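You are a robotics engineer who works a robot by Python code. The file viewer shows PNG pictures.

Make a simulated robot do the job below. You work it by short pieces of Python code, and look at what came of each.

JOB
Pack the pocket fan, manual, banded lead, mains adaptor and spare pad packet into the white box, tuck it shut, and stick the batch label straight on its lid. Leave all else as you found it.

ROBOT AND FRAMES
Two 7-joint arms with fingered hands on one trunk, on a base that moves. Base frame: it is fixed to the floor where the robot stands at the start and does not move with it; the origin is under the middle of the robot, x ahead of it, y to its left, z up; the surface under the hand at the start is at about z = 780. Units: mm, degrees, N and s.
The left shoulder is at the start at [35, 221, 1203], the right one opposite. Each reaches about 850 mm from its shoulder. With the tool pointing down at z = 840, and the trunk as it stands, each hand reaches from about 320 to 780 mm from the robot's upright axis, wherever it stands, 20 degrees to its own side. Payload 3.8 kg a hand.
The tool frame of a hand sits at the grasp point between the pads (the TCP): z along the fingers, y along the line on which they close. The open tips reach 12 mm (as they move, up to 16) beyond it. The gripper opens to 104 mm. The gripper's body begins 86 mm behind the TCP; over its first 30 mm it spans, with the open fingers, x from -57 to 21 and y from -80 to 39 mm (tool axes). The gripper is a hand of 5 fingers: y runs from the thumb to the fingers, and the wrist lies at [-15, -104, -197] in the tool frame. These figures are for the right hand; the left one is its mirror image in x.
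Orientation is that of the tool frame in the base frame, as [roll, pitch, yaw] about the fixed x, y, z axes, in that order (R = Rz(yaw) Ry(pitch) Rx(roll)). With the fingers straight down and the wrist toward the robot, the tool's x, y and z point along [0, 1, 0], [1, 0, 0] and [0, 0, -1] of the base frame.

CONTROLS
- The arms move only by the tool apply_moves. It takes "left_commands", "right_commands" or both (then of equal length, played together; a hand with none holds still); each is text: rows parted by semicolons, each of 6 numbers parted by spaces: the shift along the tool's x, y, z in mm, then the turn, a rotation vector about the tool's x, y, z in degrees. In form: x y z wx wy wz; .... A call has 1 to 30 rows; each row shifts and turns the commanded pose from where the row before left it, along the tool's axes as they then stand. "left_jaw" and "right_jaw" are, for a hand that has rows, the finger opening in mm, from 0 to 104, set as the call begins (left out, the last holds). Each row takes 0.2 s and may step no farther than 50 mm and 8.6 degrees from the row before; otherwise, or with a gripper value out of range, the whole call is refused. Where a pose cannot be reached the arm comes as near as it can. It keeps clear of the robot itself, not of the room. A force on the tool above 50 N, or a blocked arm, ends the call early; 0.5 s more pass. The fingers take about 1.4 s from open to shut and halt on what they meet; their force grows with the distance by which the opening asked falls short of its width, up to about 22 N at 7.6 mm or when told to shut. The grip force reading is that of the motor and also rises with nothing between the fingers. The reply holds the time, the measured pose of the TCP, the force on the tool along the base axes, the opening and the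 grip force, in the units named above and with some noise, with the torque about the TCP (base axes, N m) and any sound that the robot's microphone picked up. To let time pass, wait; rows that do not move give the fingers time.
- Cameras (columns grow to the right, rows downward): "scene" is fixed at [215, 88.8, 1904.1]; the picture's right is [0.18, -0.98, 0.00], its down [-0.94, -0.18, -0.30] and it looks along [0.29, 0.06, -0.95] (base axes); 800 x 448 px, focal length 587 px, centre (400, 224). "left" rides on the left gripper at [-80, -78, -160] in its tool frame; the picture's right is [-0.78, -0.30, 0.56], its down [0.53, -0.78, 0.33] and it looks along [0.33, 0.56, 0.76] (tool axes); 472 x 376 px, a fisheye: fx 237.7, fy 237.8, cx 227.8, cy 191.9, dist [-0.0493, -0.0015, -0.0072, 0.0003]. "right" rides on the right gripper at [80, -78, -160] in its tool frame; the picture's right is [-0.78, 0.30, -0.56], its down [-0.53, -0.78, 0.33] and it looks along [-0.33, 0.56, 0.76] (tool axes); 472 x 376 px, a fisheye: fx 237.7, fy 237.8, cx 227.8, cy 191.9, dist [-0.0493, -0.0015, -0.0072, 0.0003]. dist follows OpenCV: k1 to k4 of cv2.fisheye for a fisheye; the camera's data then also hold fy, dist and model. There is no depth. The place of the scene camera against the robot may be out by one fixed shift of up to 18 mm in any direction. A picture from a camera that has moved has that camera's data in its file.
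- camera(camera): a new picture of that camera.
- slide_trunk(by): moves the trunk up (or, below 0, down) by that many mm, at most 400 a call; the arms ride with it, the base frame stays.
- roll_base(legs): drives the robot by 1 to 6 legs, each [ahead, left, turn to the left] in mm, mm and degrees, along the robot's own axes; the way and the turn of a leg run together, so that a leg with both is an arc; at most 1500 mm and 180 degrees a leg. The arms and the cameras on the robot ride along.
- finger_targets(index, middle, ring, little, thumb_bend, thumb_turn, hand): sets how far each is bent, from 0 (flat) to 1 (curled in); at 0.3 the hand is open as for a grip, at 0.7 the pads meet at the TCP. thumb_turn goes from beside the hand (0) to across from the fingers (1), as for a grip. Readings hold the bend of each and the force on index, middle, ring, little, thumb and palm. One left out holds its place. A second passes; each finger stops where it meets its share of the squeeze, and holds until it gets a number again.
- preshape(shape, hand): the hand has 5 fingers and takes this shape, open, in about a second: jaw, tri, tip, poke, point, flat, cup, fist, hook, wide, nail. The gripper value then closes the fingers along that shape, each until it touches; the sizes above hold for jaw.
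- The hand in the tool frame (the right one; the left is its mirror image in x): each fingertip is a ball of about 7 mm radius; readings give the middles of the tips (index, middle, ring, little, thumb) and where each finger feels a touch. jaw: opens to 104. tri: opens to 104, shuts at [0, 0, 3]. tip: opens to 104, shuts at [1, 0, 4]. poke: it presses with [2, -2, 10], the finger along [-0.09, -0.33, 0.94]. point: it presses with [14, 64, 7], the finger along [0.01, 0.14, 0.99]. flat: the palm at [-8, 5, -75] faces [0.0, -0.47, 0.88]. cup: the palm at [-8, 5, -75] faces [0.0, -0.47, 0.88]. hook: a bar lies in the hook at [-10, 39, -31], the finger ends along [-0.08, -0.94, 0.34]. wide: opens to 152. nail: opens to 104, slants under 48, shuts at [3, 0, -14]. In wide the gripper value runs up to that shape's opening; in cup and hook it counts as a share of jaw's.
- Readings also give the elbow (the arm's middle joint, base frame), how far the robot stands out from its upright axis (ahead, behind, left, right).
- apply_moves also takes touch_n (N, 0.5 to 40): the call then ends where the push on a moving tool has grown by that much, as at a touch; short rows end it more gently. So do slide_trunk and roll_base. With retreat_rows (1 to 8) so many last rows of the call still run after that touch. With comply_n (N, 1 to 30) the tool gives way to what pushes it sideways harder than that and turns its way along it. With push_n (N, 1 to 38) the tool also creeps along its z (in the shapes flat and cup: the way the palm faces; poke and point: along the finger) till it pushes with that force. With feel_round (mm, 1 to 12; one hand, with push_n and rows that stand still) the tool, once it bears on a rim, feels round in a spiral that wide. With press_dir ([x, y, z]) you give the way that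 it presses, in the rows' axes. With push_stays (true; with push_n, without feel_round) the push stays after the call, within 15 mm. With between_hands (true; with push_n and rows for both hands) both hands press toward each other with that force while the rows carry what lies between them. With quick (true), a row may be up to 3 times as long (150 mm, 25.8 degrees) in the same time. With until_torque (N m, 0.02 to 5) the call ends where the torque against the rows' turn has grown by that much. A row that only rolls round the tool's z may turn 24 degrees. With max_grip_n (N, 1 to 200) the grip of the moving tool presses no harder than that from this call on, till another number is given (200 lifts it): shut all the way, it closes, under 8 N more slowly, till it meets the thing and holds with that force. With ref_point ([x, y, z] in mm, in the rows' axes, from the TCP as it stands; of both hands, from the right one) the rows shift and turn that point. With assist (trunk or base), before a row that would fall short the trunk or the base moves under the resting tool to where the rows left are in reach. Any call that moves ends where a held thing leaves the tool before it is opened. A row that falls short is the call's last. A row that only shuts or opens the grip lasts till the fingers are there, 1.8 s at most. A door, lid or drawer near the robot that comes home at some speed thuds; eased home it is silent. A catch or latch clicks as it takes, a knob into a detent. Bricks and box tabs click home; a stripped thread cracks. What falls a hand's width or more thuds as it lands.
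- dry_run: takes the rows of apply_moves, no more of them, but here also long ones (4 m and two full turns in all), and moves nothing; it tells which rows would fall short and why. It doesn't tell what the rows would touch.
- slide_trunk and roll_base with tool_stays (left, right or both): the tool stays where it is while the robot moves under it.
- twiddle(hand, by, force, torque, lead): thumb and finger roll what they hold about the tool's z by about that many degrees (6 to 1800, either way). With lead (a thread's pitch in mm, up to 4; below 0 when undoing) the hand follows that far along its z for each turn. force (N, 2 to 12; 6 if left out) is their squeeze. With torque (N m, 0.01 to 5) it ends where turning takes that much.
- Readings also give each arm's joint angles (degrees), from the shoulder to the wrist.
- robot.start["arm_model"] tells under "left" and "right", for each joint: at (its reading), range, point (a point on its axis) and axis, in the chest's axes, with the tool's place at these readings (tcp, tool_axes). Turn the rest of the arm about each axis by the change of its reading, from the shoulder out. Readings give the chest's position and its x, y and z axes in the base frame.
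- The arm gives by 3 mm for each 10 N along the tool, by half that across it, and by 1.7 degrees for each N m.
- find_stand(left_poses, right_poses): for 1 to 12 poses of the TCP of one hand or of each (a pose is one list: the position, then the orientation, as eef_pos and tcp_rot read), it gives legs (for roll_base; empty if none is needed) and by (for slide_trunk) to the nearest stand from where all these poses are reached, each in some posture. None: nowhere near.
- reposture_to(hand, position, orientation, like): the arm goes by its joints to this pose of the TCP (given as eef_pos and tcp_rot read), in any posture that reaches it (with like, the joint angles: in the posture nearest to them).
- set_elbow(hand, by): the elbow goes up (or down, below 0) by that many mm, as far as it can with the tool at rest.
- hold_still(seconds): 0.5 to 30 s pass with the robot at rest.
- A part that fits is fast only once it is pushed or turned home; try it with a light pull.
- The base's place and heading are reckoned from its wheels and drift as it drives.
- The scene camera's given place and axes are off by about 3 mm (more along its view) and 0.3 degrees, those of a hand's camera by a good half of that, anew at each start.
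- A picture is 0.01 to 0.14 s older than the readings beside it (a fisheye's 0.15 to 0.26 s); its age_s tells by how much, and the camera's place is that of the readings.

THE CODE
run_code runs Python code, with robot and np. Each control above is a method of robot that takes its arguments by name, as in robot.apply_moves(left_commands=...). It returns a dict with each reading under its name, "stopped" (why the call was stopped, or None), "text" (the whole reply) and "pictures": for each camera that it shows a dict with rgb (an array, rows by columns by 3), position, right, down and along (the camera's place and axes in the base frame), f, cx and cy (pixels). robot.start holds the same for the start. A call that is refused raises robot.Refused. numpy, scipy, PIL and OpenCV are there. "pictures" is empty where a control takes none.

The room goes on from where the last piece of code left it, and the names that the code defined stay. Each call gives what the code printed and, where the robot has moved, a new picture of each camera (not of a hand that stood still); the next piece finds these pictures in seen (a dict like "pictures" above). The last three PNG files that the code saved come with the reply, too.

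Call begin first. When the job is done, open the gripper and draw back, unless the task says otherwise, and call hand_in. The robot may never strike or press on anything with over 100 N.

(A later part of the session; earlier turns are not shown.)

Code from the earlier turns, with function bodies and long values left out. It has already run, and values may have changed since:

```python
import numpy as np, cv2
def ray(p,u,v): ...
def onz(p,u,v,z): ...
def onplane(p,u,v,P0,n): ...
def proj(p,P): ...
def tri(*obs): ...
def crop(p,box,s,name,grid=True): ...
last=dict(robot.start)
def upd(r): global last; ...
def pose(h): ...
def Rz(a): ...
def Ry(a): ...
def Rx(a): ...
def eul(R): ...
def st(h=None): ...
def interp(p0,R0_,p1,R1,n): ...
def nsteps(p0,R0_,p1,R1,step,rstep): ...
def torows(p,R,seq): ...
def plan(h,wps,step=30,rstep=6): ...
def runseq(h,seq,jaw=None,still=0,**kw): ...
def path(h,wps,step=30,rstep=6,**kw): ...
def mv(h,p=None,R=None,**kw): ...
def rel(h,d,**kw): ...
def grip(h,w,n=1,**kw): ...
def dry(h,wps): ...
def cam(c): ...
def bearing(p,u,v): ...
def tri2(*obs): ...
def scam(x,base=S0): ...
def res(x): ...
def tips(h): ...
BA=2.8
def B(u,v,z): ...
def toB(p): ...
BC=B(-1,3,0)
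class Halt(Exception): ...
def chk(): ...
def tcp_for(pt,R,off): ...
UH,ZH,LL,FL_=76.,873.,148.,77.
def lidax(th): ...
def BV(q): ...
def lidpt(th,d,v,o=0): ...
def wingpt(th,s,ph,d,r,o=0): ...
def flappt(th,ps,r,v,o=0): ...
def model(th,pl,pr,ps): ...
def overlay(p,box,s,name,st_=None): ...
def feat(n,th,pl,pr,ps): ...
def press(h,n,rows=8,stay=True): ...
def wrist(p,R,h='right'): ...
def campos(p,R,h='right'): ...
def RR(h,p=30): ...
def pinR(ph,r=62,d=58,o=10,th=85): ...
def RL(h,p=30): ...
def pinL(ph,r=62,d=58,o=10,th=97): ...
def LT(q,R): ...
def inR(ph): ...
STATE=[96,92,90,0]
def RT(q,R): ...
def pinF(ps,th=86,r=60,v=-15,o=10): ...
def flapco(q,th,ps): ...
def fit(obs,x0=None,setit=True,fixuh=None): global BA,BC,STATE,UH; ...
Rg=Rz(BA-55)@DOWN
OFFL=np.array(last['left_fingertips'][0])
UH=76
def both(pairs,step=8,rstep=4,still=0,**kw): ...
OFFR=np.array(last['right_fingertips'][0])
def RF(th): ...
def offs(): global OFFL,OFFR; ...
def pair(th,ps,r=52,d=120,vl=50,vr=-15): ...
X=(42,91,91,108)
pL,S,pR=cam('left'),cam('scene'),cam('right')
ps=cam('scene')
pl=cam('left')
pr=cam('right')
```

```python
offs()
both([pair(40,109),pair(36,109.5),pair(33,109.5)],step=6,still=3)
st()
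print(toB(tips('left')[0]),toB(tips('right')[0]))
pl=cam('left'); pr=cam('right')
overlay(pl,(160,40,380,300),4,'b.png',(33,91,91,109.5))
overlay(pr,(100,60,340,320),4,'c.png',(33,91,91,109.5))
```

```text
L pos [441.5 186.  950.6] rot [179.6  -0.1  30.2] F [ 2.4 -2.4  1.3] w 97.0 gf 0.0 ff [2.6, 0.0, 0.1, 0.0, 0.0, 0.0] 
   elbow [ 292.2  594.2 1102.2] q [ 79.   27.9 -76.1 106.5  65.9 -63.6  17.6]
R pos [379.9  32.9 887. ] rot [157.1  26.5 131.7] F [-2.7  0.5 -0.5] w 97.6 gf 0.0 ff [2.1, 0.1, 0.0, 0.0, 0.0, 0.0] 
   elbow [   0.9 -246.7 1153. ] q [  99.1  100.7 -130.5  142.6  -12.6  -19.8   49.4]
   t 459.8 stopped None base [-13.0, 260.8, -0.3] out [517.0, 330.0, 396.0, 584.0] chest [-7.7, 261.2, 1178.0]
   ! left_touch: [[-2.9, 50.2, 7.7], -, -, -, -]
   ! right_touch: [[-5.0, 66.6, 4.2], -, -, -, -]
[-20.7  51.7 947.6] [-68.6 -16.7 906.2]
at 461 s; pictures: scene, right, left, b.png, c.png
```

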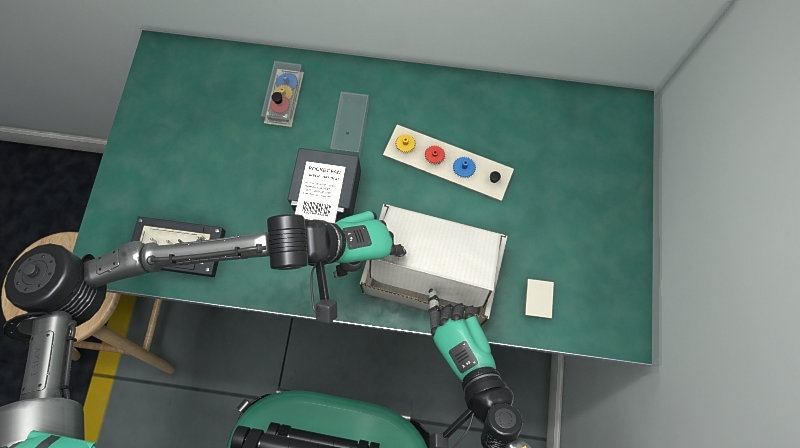

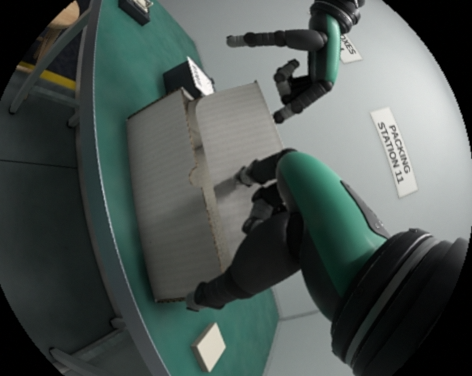

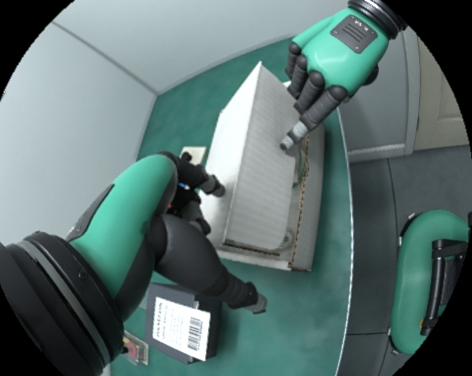

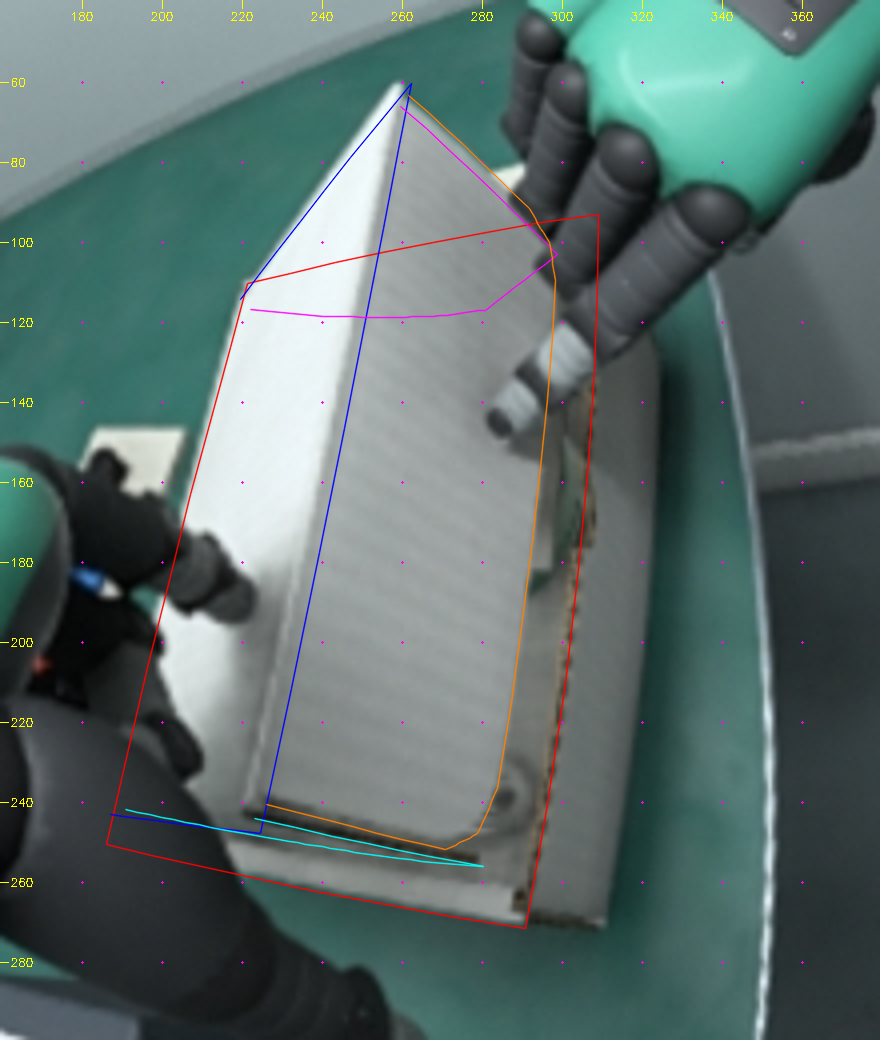

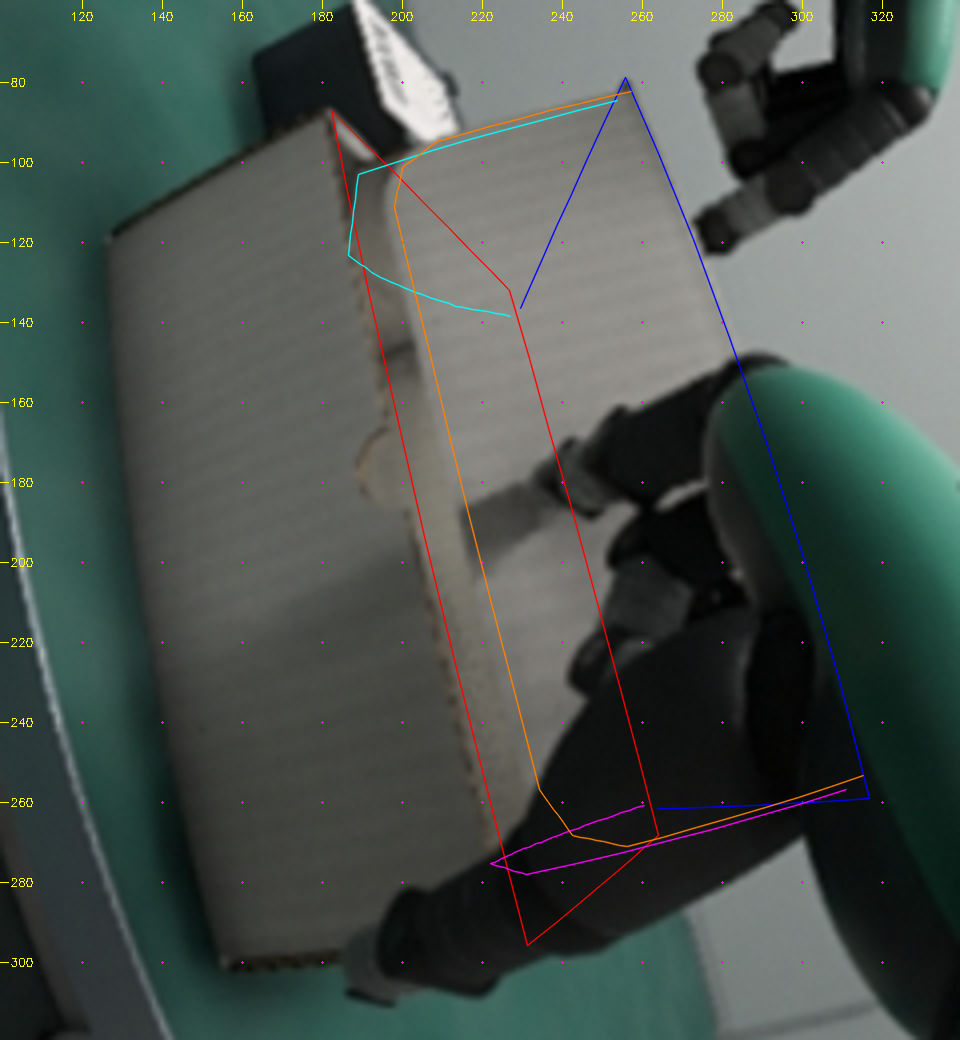

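```python
offs()
both([pair(30,109.5),pair(26,109)],step=5,still=3)
st()
print(toB(tips('left')[0]),toB(tips('right')[0]))
pl=cam('left'); pr=cam('right')
overlay(pl,(160,40,380,300),4,'b.png',(26,91,91,109))
overlay(pr,(100,60,340,320),4,'c.png',None)
```

```text
L pos [434.1 185.  937.2] rot [-179.8    0.2   30.2] F [ 0.1 -0.6  0.6] w 92.3 gf 0.2 ff [0.6, 0.0, 0.0, 0.1, 0.0, 0.1] 
   elbow [ 290.5  594.5 1096.1] q [ 77.6  27.9 -77.2 107.   64.4 -63.   18.4]
R pos [375.2  36.4 866.4] rot [156.6  26.6 132. ] F [-2.7  0.5 -0.1] w 98.1 gf 0.1 ff [1.6, 0.1, 0.1, 0.0, 0.0, 0.1] 
   elbow [  13.5 -253.5 1155.7] q [  97.7   97.9 -134.2  140.3  -29.1  -20.9   63.7]
   t 464.9 stopped None base [-13.0, 260.8, -0.3] out [511.0, 330.0, 395.0, 584.0] chest [-10.9, 259.9, 1179.5]
   ! left_touch: [[-2.9, 48.1, 9.9], -, -, -, -]
   ! right_touch: [[-3.9, 68.0, 3.8], -, -, -, -]
[-28.9  52.2 932.1] [-74.  -11.9 887.2]
at 466 s; pictures: scene, right, left, b.png, c.png
```

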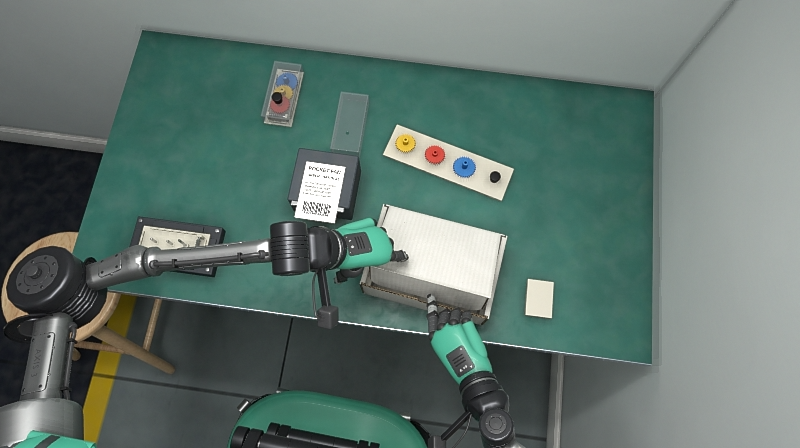

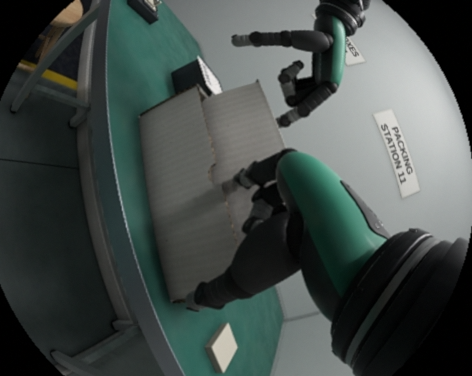

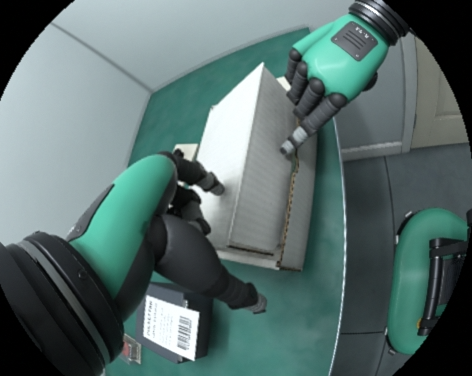

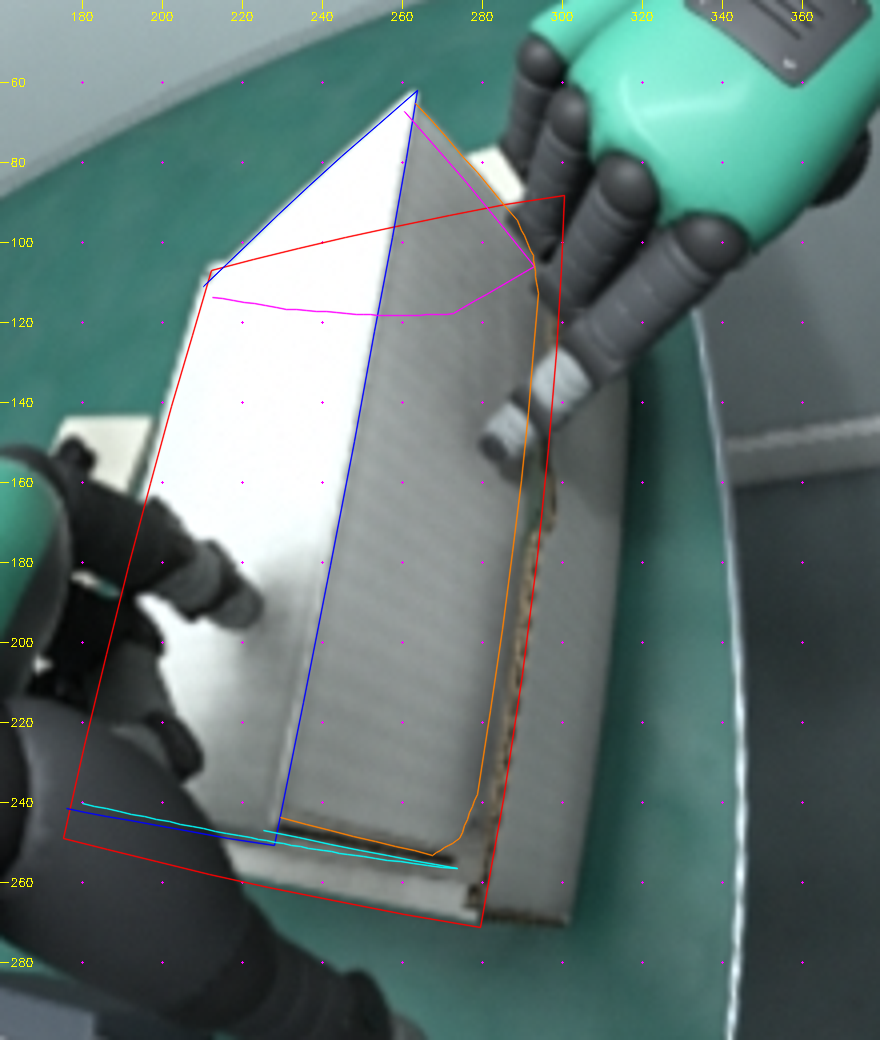

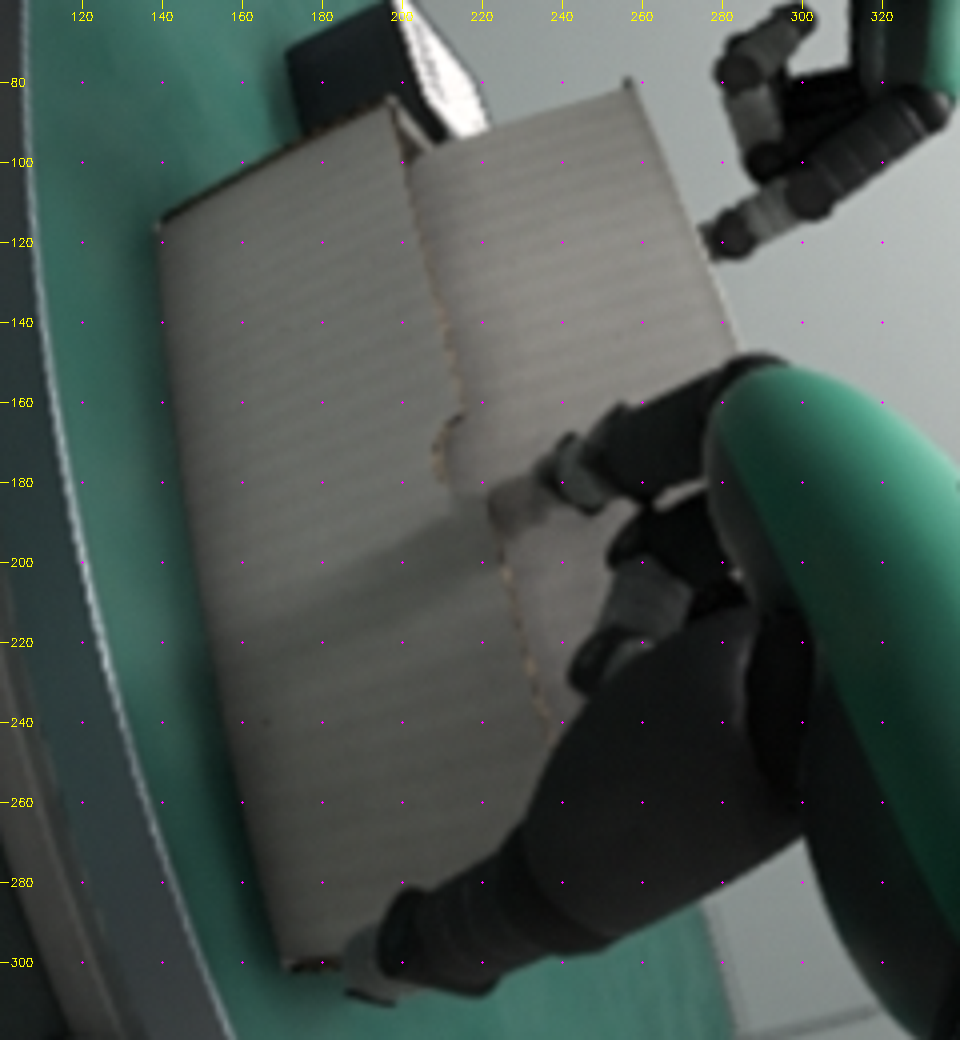

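```python
offs()
pR,RR_=pose('right')
both([(LT(lidpt(22,122,50,10),Rg),(pR+Rz(BA)@np.array([-2,0,0]),RR_)),(LT(lidpt(20,123,50,10),Rg),(pR+Rz(BA)@np.array([-16,0,3]),RR_))],step=4,still=3)
st()
print(toB(tips('left')[0]),toB(tips('right')[0]))
pl=cam('left'); pr=cam('right')
overlay(pl,(160,40,380,300),4,'b.png',(20,91,91,100))
overlay(pr,(100,60,340,320),4,'c.png',None)
```

```text
L pos [425.6 184.3 927.6] rot [-179.8    0.    30.4] F [ 0.6 -0.9 -0.2] w 96.0 gf 0.0 ff [0.5, 0.0, 0.1, 0.0, 0.0, 0.0] 
   elbow [ 287.   589.7 1096.1] q [ 76.4  28.1 -78.6 108.1  62.1 -62.   19.9]
R pos [359.3  35.5 869.8] rot [156.8  26.6 131.7] F [-0.1 -0.3  0.3] w 92.4 gf 0.1 ff [0.0, 0.0, 0.1, 0.1, 0.1, 0.1] 
   elbow [   2.  -253.6 1166.3] q [  89.8   99.1 -128.9  142.1  -33.4  -21.9   66.6]
   t 468.2 stopped None base [-13.1, 260.8, -0.3] out [503.0, 330.0, 395.0, 584.0] chest [-10.4, 261.0, 1185.5]
   ! left_touch: [[-2.1, 57.0, 8.3], -, -, -, -]
[-32.3  44.6 925.2] [-88.9 -15.7 888.7]
at 469 s; pictures: scene, right, left, b.png, c.png
```

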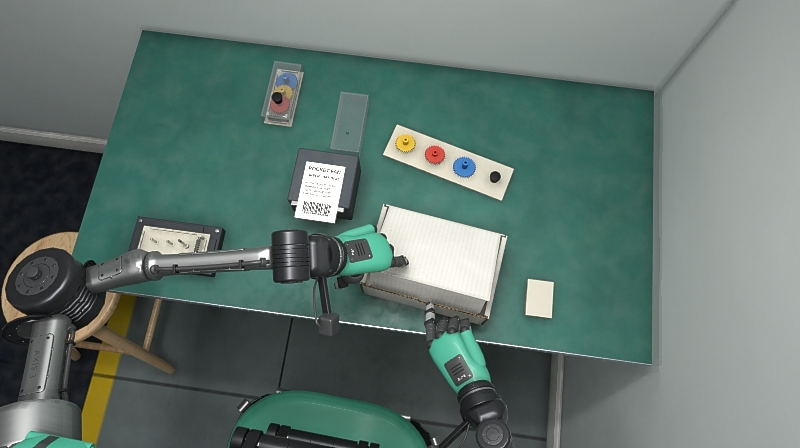

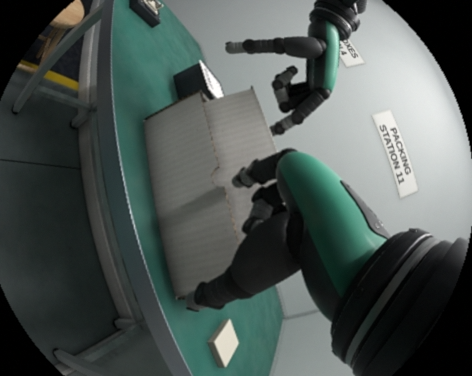

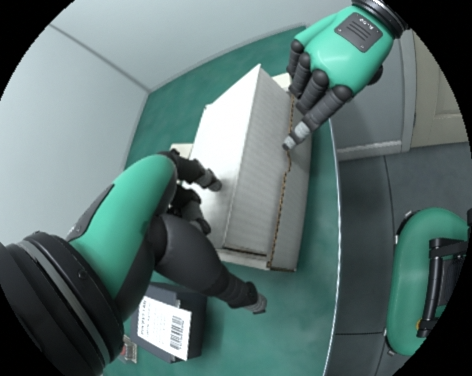

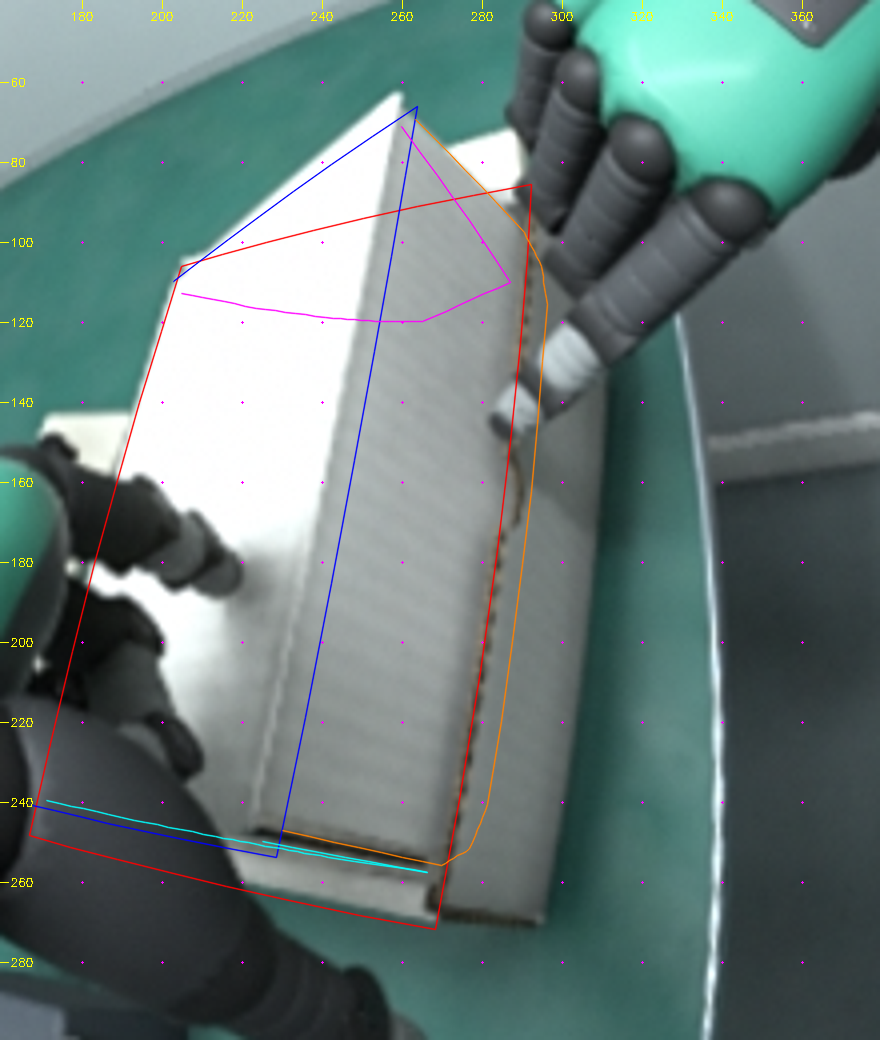

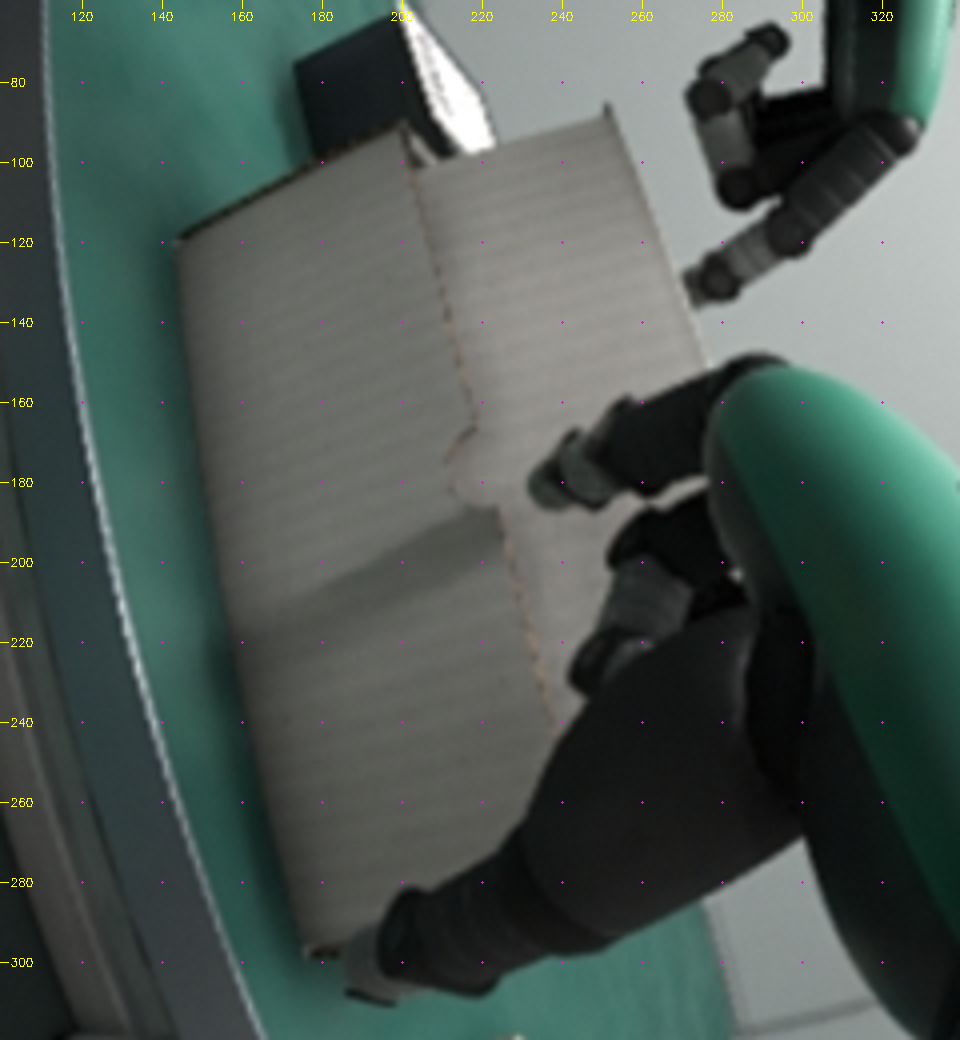

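```python
offs()
print(np.round([toB(t) for t in tips('left')],0))
for th in [16,12,8]:
    offs()
    p,R=LT(lidpt(th,125,45,10),Rg)
    mv('left',p,R,step=4,still=2)
    print(th,toB(tips('left')[0]),last['left_contact_force'],last['left_finger forces'],last['left_gripper_width'])
    chk()
st()
pl=cam('left'); pr=cam('right')
overlay(pl,(140,40,360,300),4,'b.png',(8,91,91,97))
overlay(pr,(100,60,340,320),4,'c.png',None)
```

```text
[[ -32.   45.  925.]
 [ -61.   98.  975.]
 [ -49.  111.  984.]
 [ -41.  119.  989.]
 [-100.  141.  927.]]
16 [-44.4  52.6 916.1] [2.0, 0.1, 1.1] [1.4, 0.0, 0.1, 0.0, 0.0, 0.1] 91.6
12 [-47.3  43.7 907.6] [-0.5, 1.0, 1.2] [1.0, 0.0, 0.0, 0.0, 0.1, 0.1] 91.1
8 [-45.1  46.5 900.2] [-0.5, 0.0, 1.3] [1.4, 0.0, 0.0, 0.0, 0.0, 0.0] 91.4
L pos [418.  179.6 905.2] rot [-180.    -0.1   30.5] F [-0.5  0.   1.3] w 91.4 gf 0.1 ff [1.4, 0.0, 0.0, 0.0, 0.0, 0.0] 
   elbow [ 283.6  591.1 1083.5] q [ 74.   27.7 -80.2 108.5  58.4 -60.4  21.5]
R pos [359.4  35.5 869.6] rot [156.8  26.7 131.7] F [ 0.1 -0.1 -0.2] w 92.4 gf 0.0 ff [0.0, 0.0, 0.1, 0.1, 0.1, 0.1] 
   elbow [   2.9 -252.5 1163.3] q [  89.8   99.  -129.   142.   -33.5  -21.9   66.7]
   t 475.0 stopped None base [-13.0, 260.8, -0.3] out [494.0, 330.0, 391.0, 584.0] chest [-10.7, 261.1, 1185.5]
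   ! left_touch: [[-1.9, 50.3, 9.9], -, -, -, -]
at 476 s; pictures: scene, left, b.png, c.png
```

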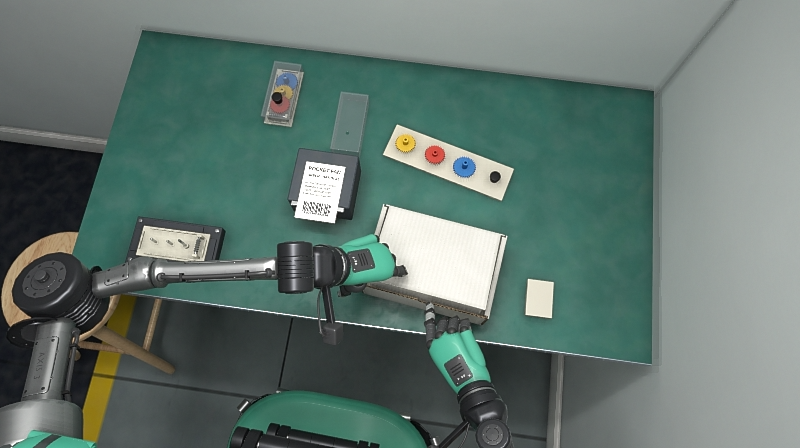

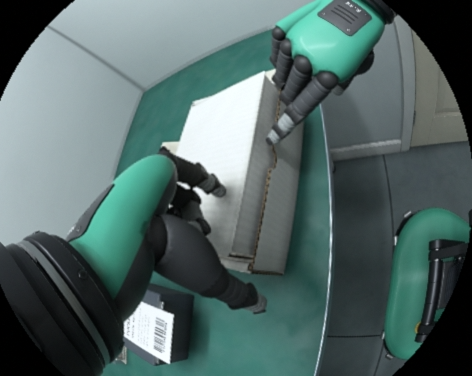

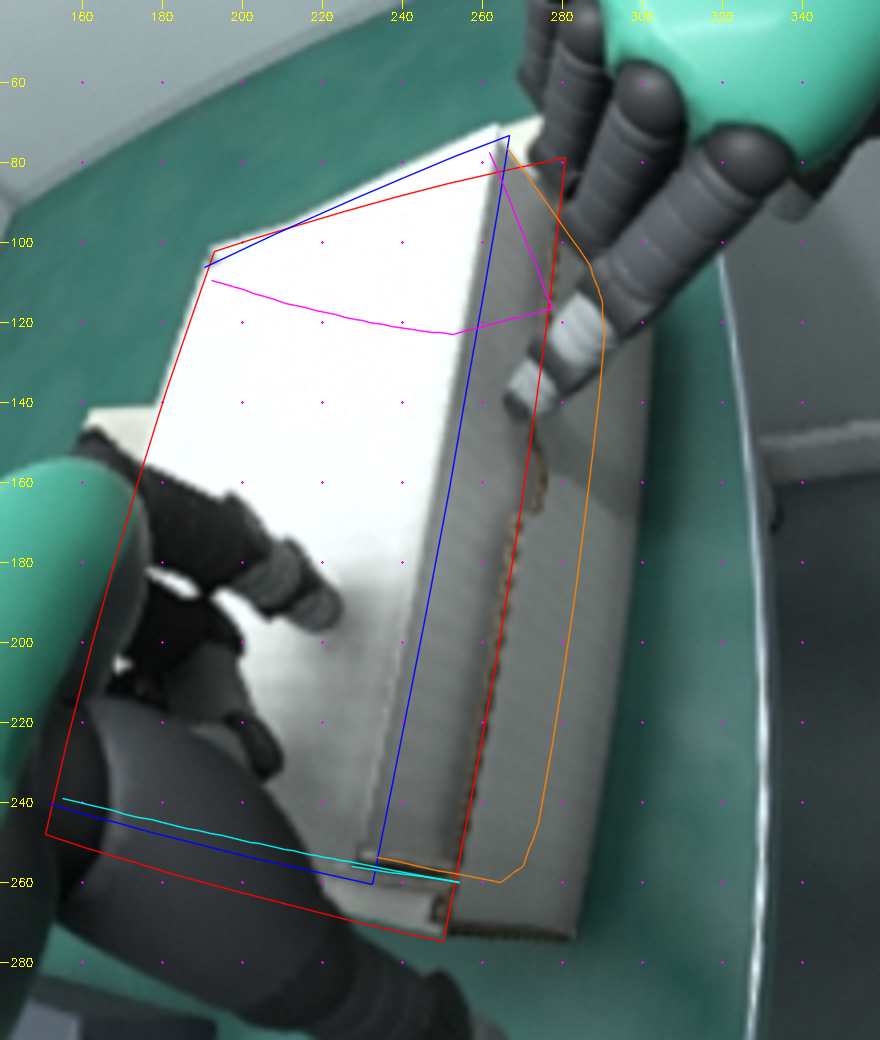

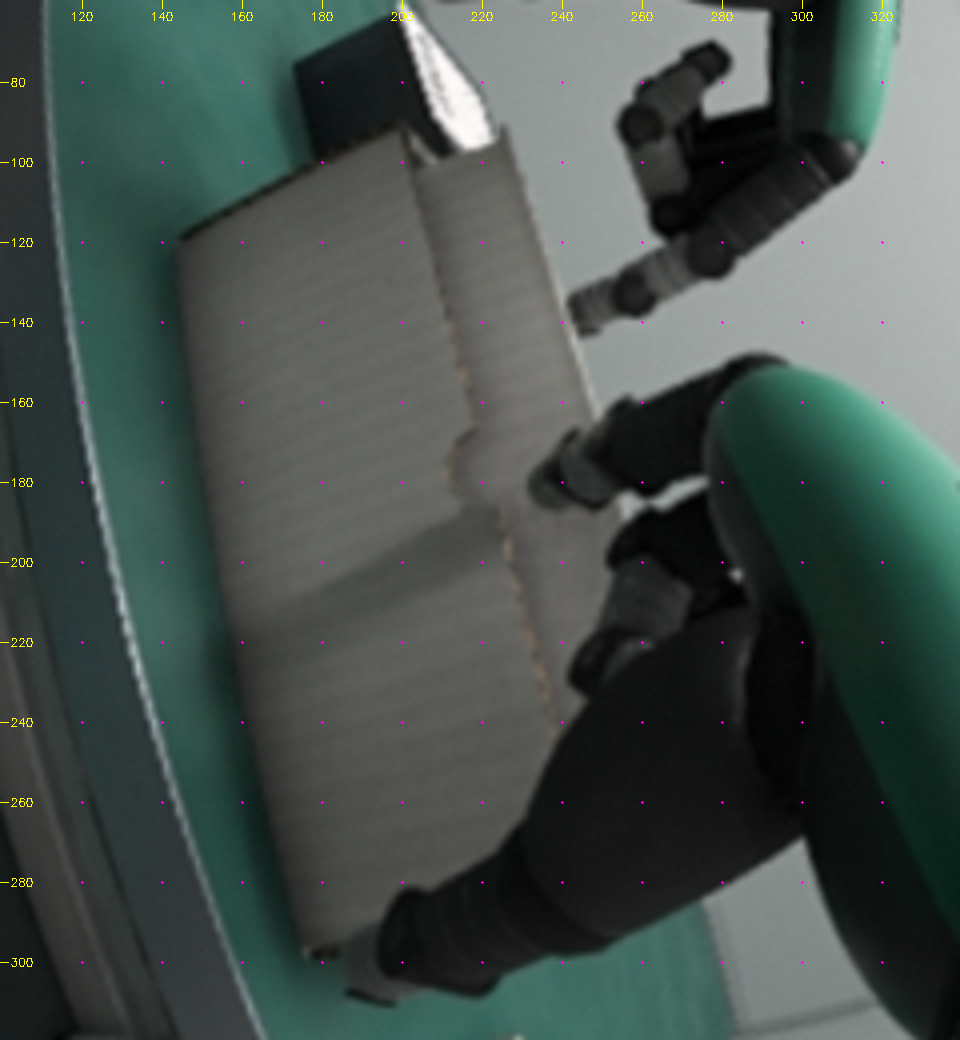

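```python
offs()
p0,R0=pose('left')
for dz in [6,11,15,18,21]:
    mv('left',p0+np.array([-dz*0.1,0,-dz]),Rg,step=3,still=2)
    print(dz,toB(tips('left')[0]),last['left_contact_force'],last['left_finger forces'],last['left_gripper_width'],[l for l in last['text'].split('\n') if 'sound' in l.lower() or 'click' in l.lower() or 'heard' in l.lower()])
    chk()
    if last['left_contact_force'][2]>6: break
st()
pl=cam('left'); pr=cam('right')
overlay(pl,(140,40,360,300),4,'b.png',None)
overlay(pr,(100,60,340,320),4,'c.png',None)
```

```text
6 [-47.7  46.4 893.8] [0.3, -0.5, 1.4] [1.3, 0.1, 0.0, 0.0, 0.1, 0.0] 91.7 []
11 [-44.5  45.2 889.8] [-0.5, 0.6, 0.6] [1.0, 0.1, 0.0, 0.1, 0.0, 0.0] 90.5 []
15 [-48.   45.3 884.8] [0.3, -0.3, 0.2] [0.3, 0.1, 0.1, 0.1, 0.0, 0.0] 89.4 []
18 [-39.9  35.7 886.9] [0.3, 0.0, 0.3] [0.2, 0.0, 0.1, 0.0, 0.0, 0.1] 99.3 []
21 [-42.2  38.  883.6] [0.6, -0.2, -0.5] [1.0, 0.0, 0.1, 0.0, 0.1, 0.0] 103.8 []
L pos [415.2 179.9 885.9] rot [-179.9   -0.3   30.2] F [ 0.6 -0.2 -0.5] w 103.8 gf 0.0 ff [1.0, 0.0, 0.1, 0.0, 0.1, 0.0] 
   elbow [ 279.1  589.1 1073.4] q [ 71.9  27.7 -81.5 107.8  55.9 -58.6  21.3]
R pos [359.5  35.5 869.6] rot [156.8  26.7 131.7] F [ 0.1  0.6 -0.3] w 92.4 gf 0.1 ff [0.0, 0.0, 0.1, 0.1, 0.1, 0.1] 
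   elbow [   2.9 -252.5 1163.3] q [  89.8   99.  -129.   142.   -33.5  -21.9   66.7]
   t 484.4 stopped None base [-13.0, 260.8, -0.3] out [493.0, 330.0, 391.0, 584.0] chest [-10.6, 261.0, 1185.5]
   ! left_touch: [[-1.1, 59.2, 7.6], -, -, -, -]
at 485 s; pictures: scene, left, b.png, c.png
```

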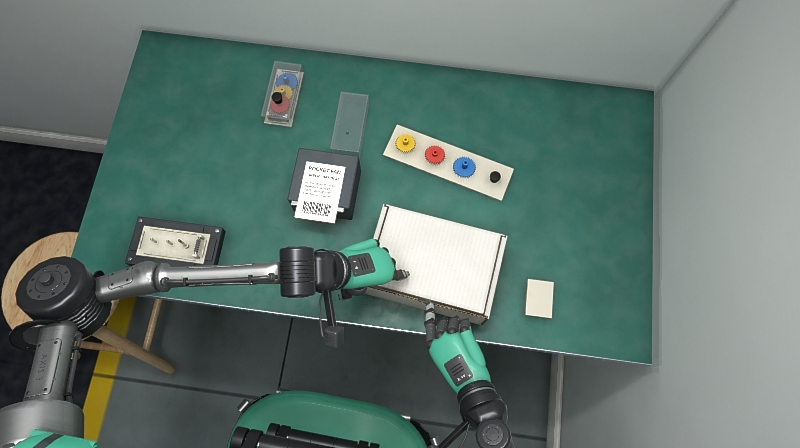

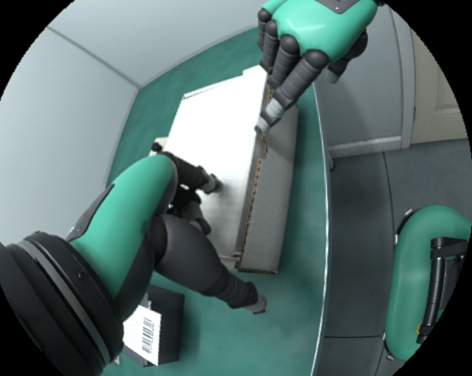

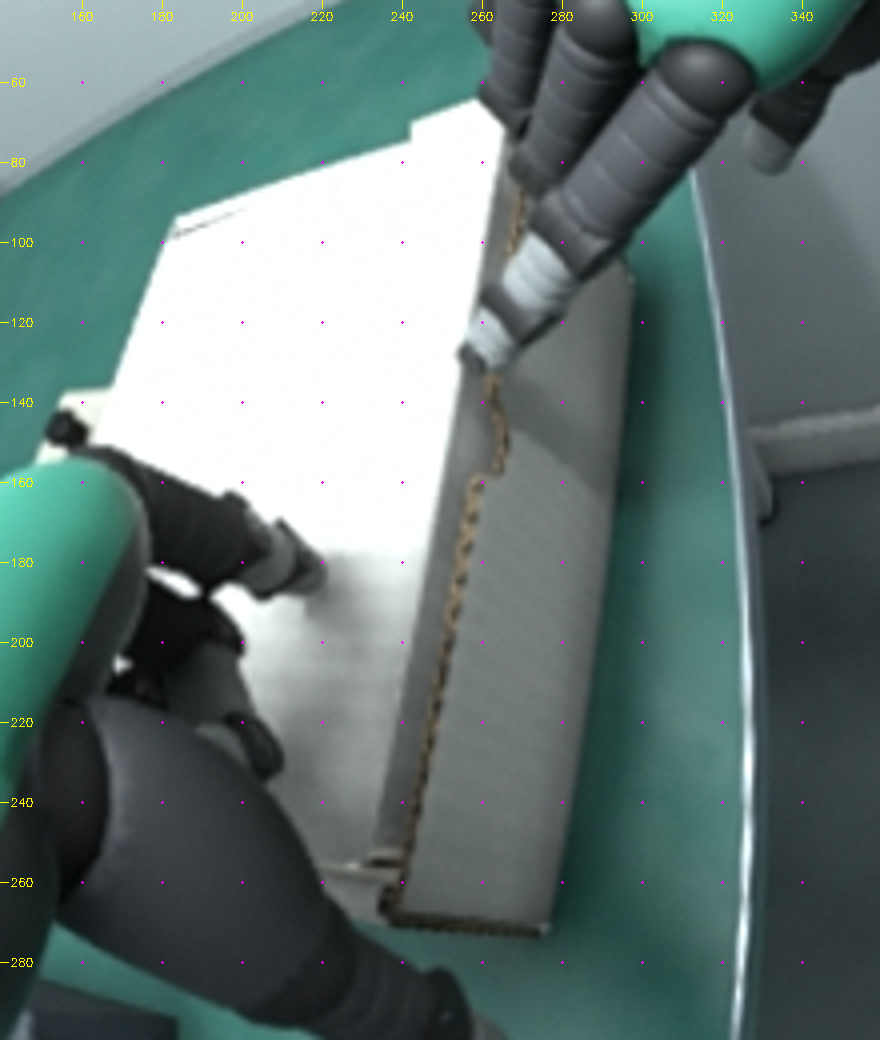

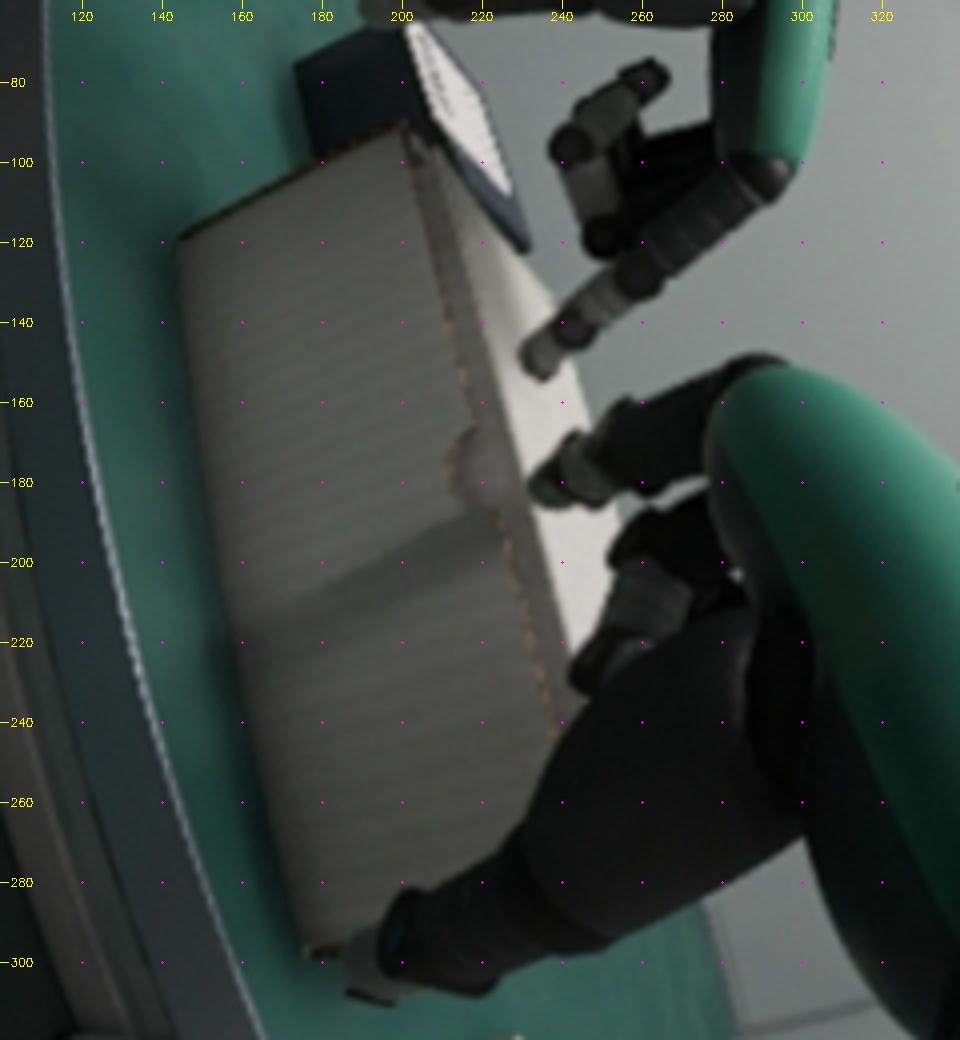

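```python
def snd(): return [l for l in last['text'].split('\n') if any(w in l.lower() for w in ['sound','click','heard','thud','crack'])]
for dz in [24,27,30,33]:
    mv('left',p0+np.array([-2,0,-dz]),Rg,step=3,still=2)
    print(dz,toB(tips('left')[0]),last['left_contact_force'],last['left_finger forces'],last['left_gripper_width'],snd())
    chk()
    if last['left_contact_force'][2]>5: break
st()
pl=cam('left'); pr=cam('right')
overlay(pl,(140,40,360,300),4,'b.png',None)
overlay(pr,(100,60,340,320),4,'c.png',None)
```

```text
24 [-40.8  38.  877. ] [0.2, -0.1, 0.3] [0.7, 0.0, 0.0, 0.1, 0.1, 0.0] 96.6 []
27 [-48.9  46.7 874.7] [0.3, -0.1, 1.5] [0.9, 0.0, 0.0, 0.1, 0.0, 0.1] 95.3 []
30 [-51.   47.1 871.4] [0.0, 1.0, 4.2] [3.7, 0.1, 0.0, 0.0, 0.1, 0.0] 89.9 []
33 [-50.5  47.1 871.3] [-2.3, 1.9, 9.5] [8.6, 0.1, 0.1, 0.1, 0.0, 0.1] 90.4 []
L pos [415.4 179.1 875.1] rot [179.2   0.2  30.4] F [-2.3  1.9  9.5] w 90.4 gf 0.1 ff [8.6, 0.1, 0.1, 0.1, 0.0, 0.1] 
   elbow [ 275.2  594.  1068.8] q [ 70.6  28.1 -81.7 107.2  55.1 -56.8  20.9]
R pos [361.   38.2 869.3] rot [156.8  26.7 131.7] F [-0.9 -1.  -0.5] w 92.4 gf 0.0 ff [0.0, 0.0, 0.0, 0.1, 0.0, 0.1] 
   elbow [   2.9 -252.5 1163.3] q [  89.8   99.  -129.   142.   -33.5  -21.9   66.7]
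   t 492.9 stopped None base [-13.1, 260.8, -0.3] out [492.0, 330.0, 394.0, 584.0] chest [-11.5, 261.4, 1183.1]
   ! left_touch: [[-4.3, 52.9, 11.2], -, -, -, -]
at 494 s; pictures: scene, left, b.png, c.png
```

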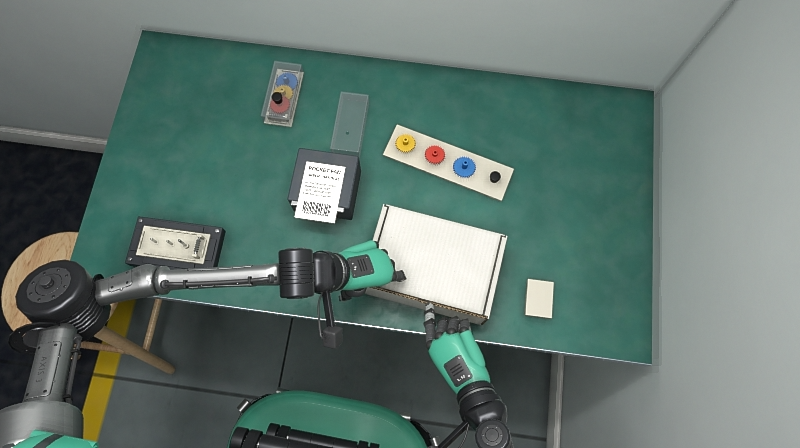

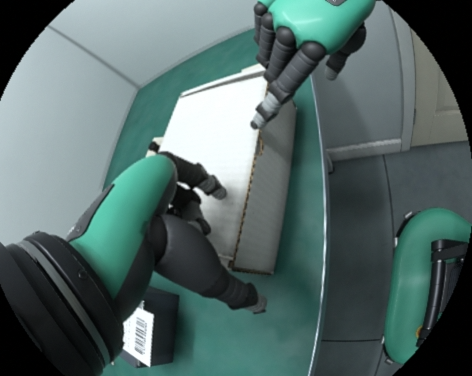

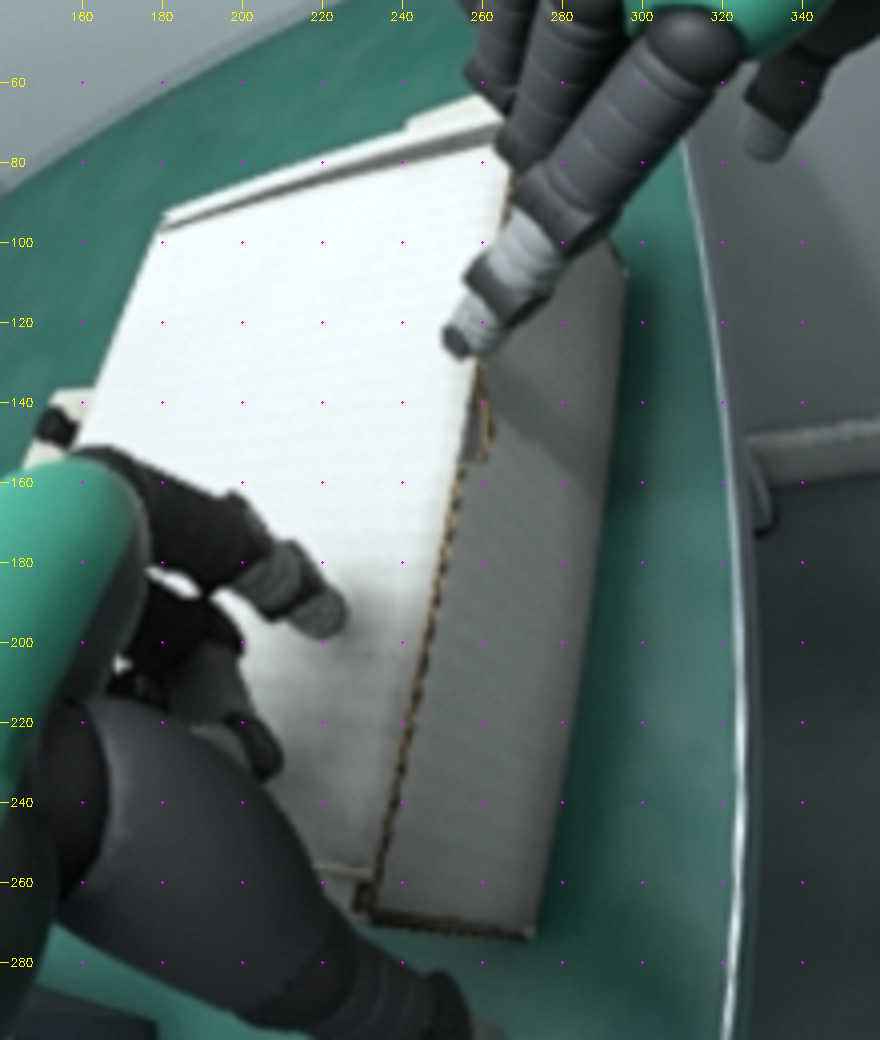

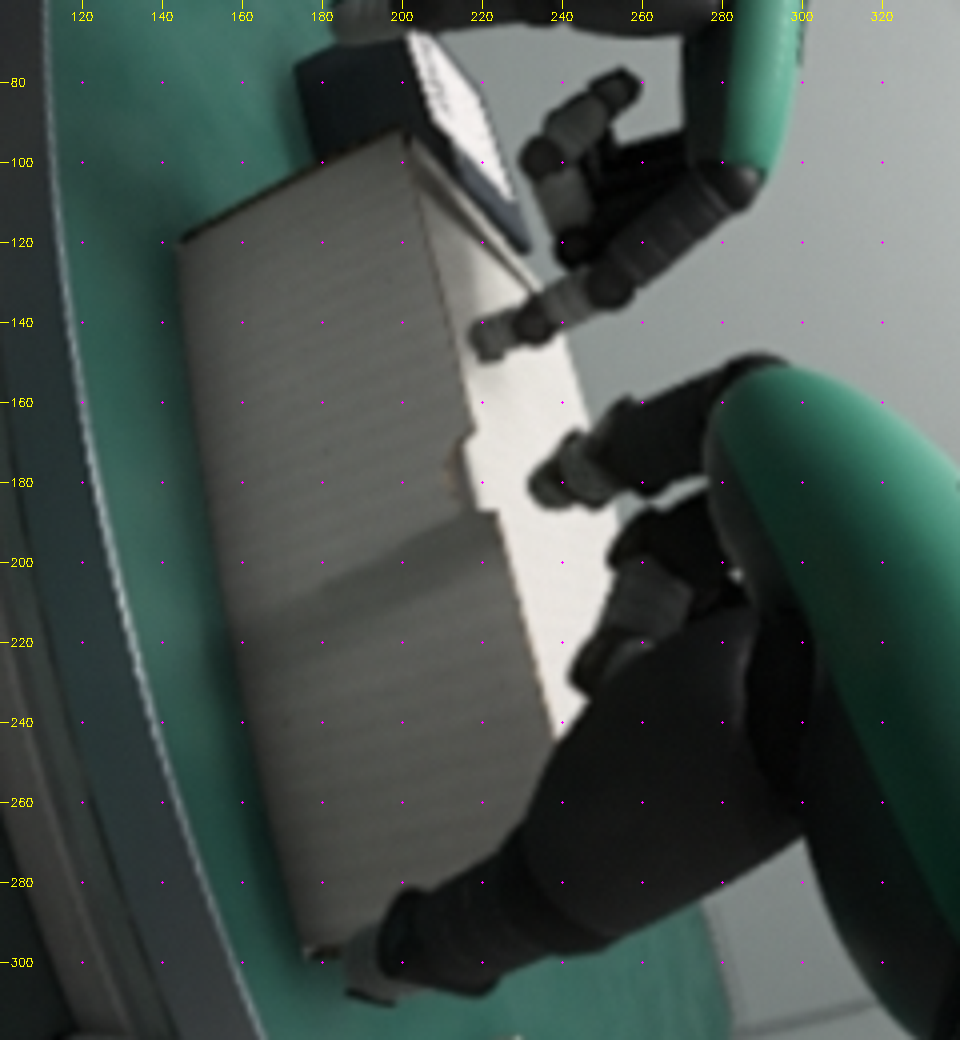

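```python
for dz in [28,22,14,0,-25]:
    mv('left',p0+np.array([-2,0,-dz]),Rg,step=4,still=2)
    print(dz,toB(tips('left')[0]),last['left_contact_force'],last['left_finger forces'],last['left_gripper_width'],snd())
    chk()
upd(robot.hold_still(seconds=2))
pl=cam('left'); pr=cam('right')
overlay(pl,(140,40,360,300),4,'b.png',None)
overlay(pr,(100,60,340,320),4,'c.png',None)
```

```text
28 [-47.6  47.2 870.6] [-2.4, 1.8, 7.5] [6.8, 0.1, 0.1, 0.1, 0.1, 0.0] 90.8 []
22 [-41.1  42.6 875.9] [-0.1, -0.5, 0.1] [0.1, 0.0, 0.0, 0.0, 0.0, 0.0] 94.9 []
14 [-45.4  39.1 887.1] [-0.4, -0.5, -0.4] [0.0, 0.1, 0.0, 0.1, 0.0, 0.0] 94.9 []
0 [-44.6  42.2 901.7] [-0.1, -0.2, -0.6] [0.0, 0.0, 0.0, 0.1, 0.0, 0.1] 94.9 []
-25 [-45.4  42.3 926.5] [-0.3, -0.9, -0.6] [0.0, 0.0, 0.0, 0.0, 0.1, 0.1] 94.9 []
at 506 s; pictures: scene, left, b.png, c.png
```

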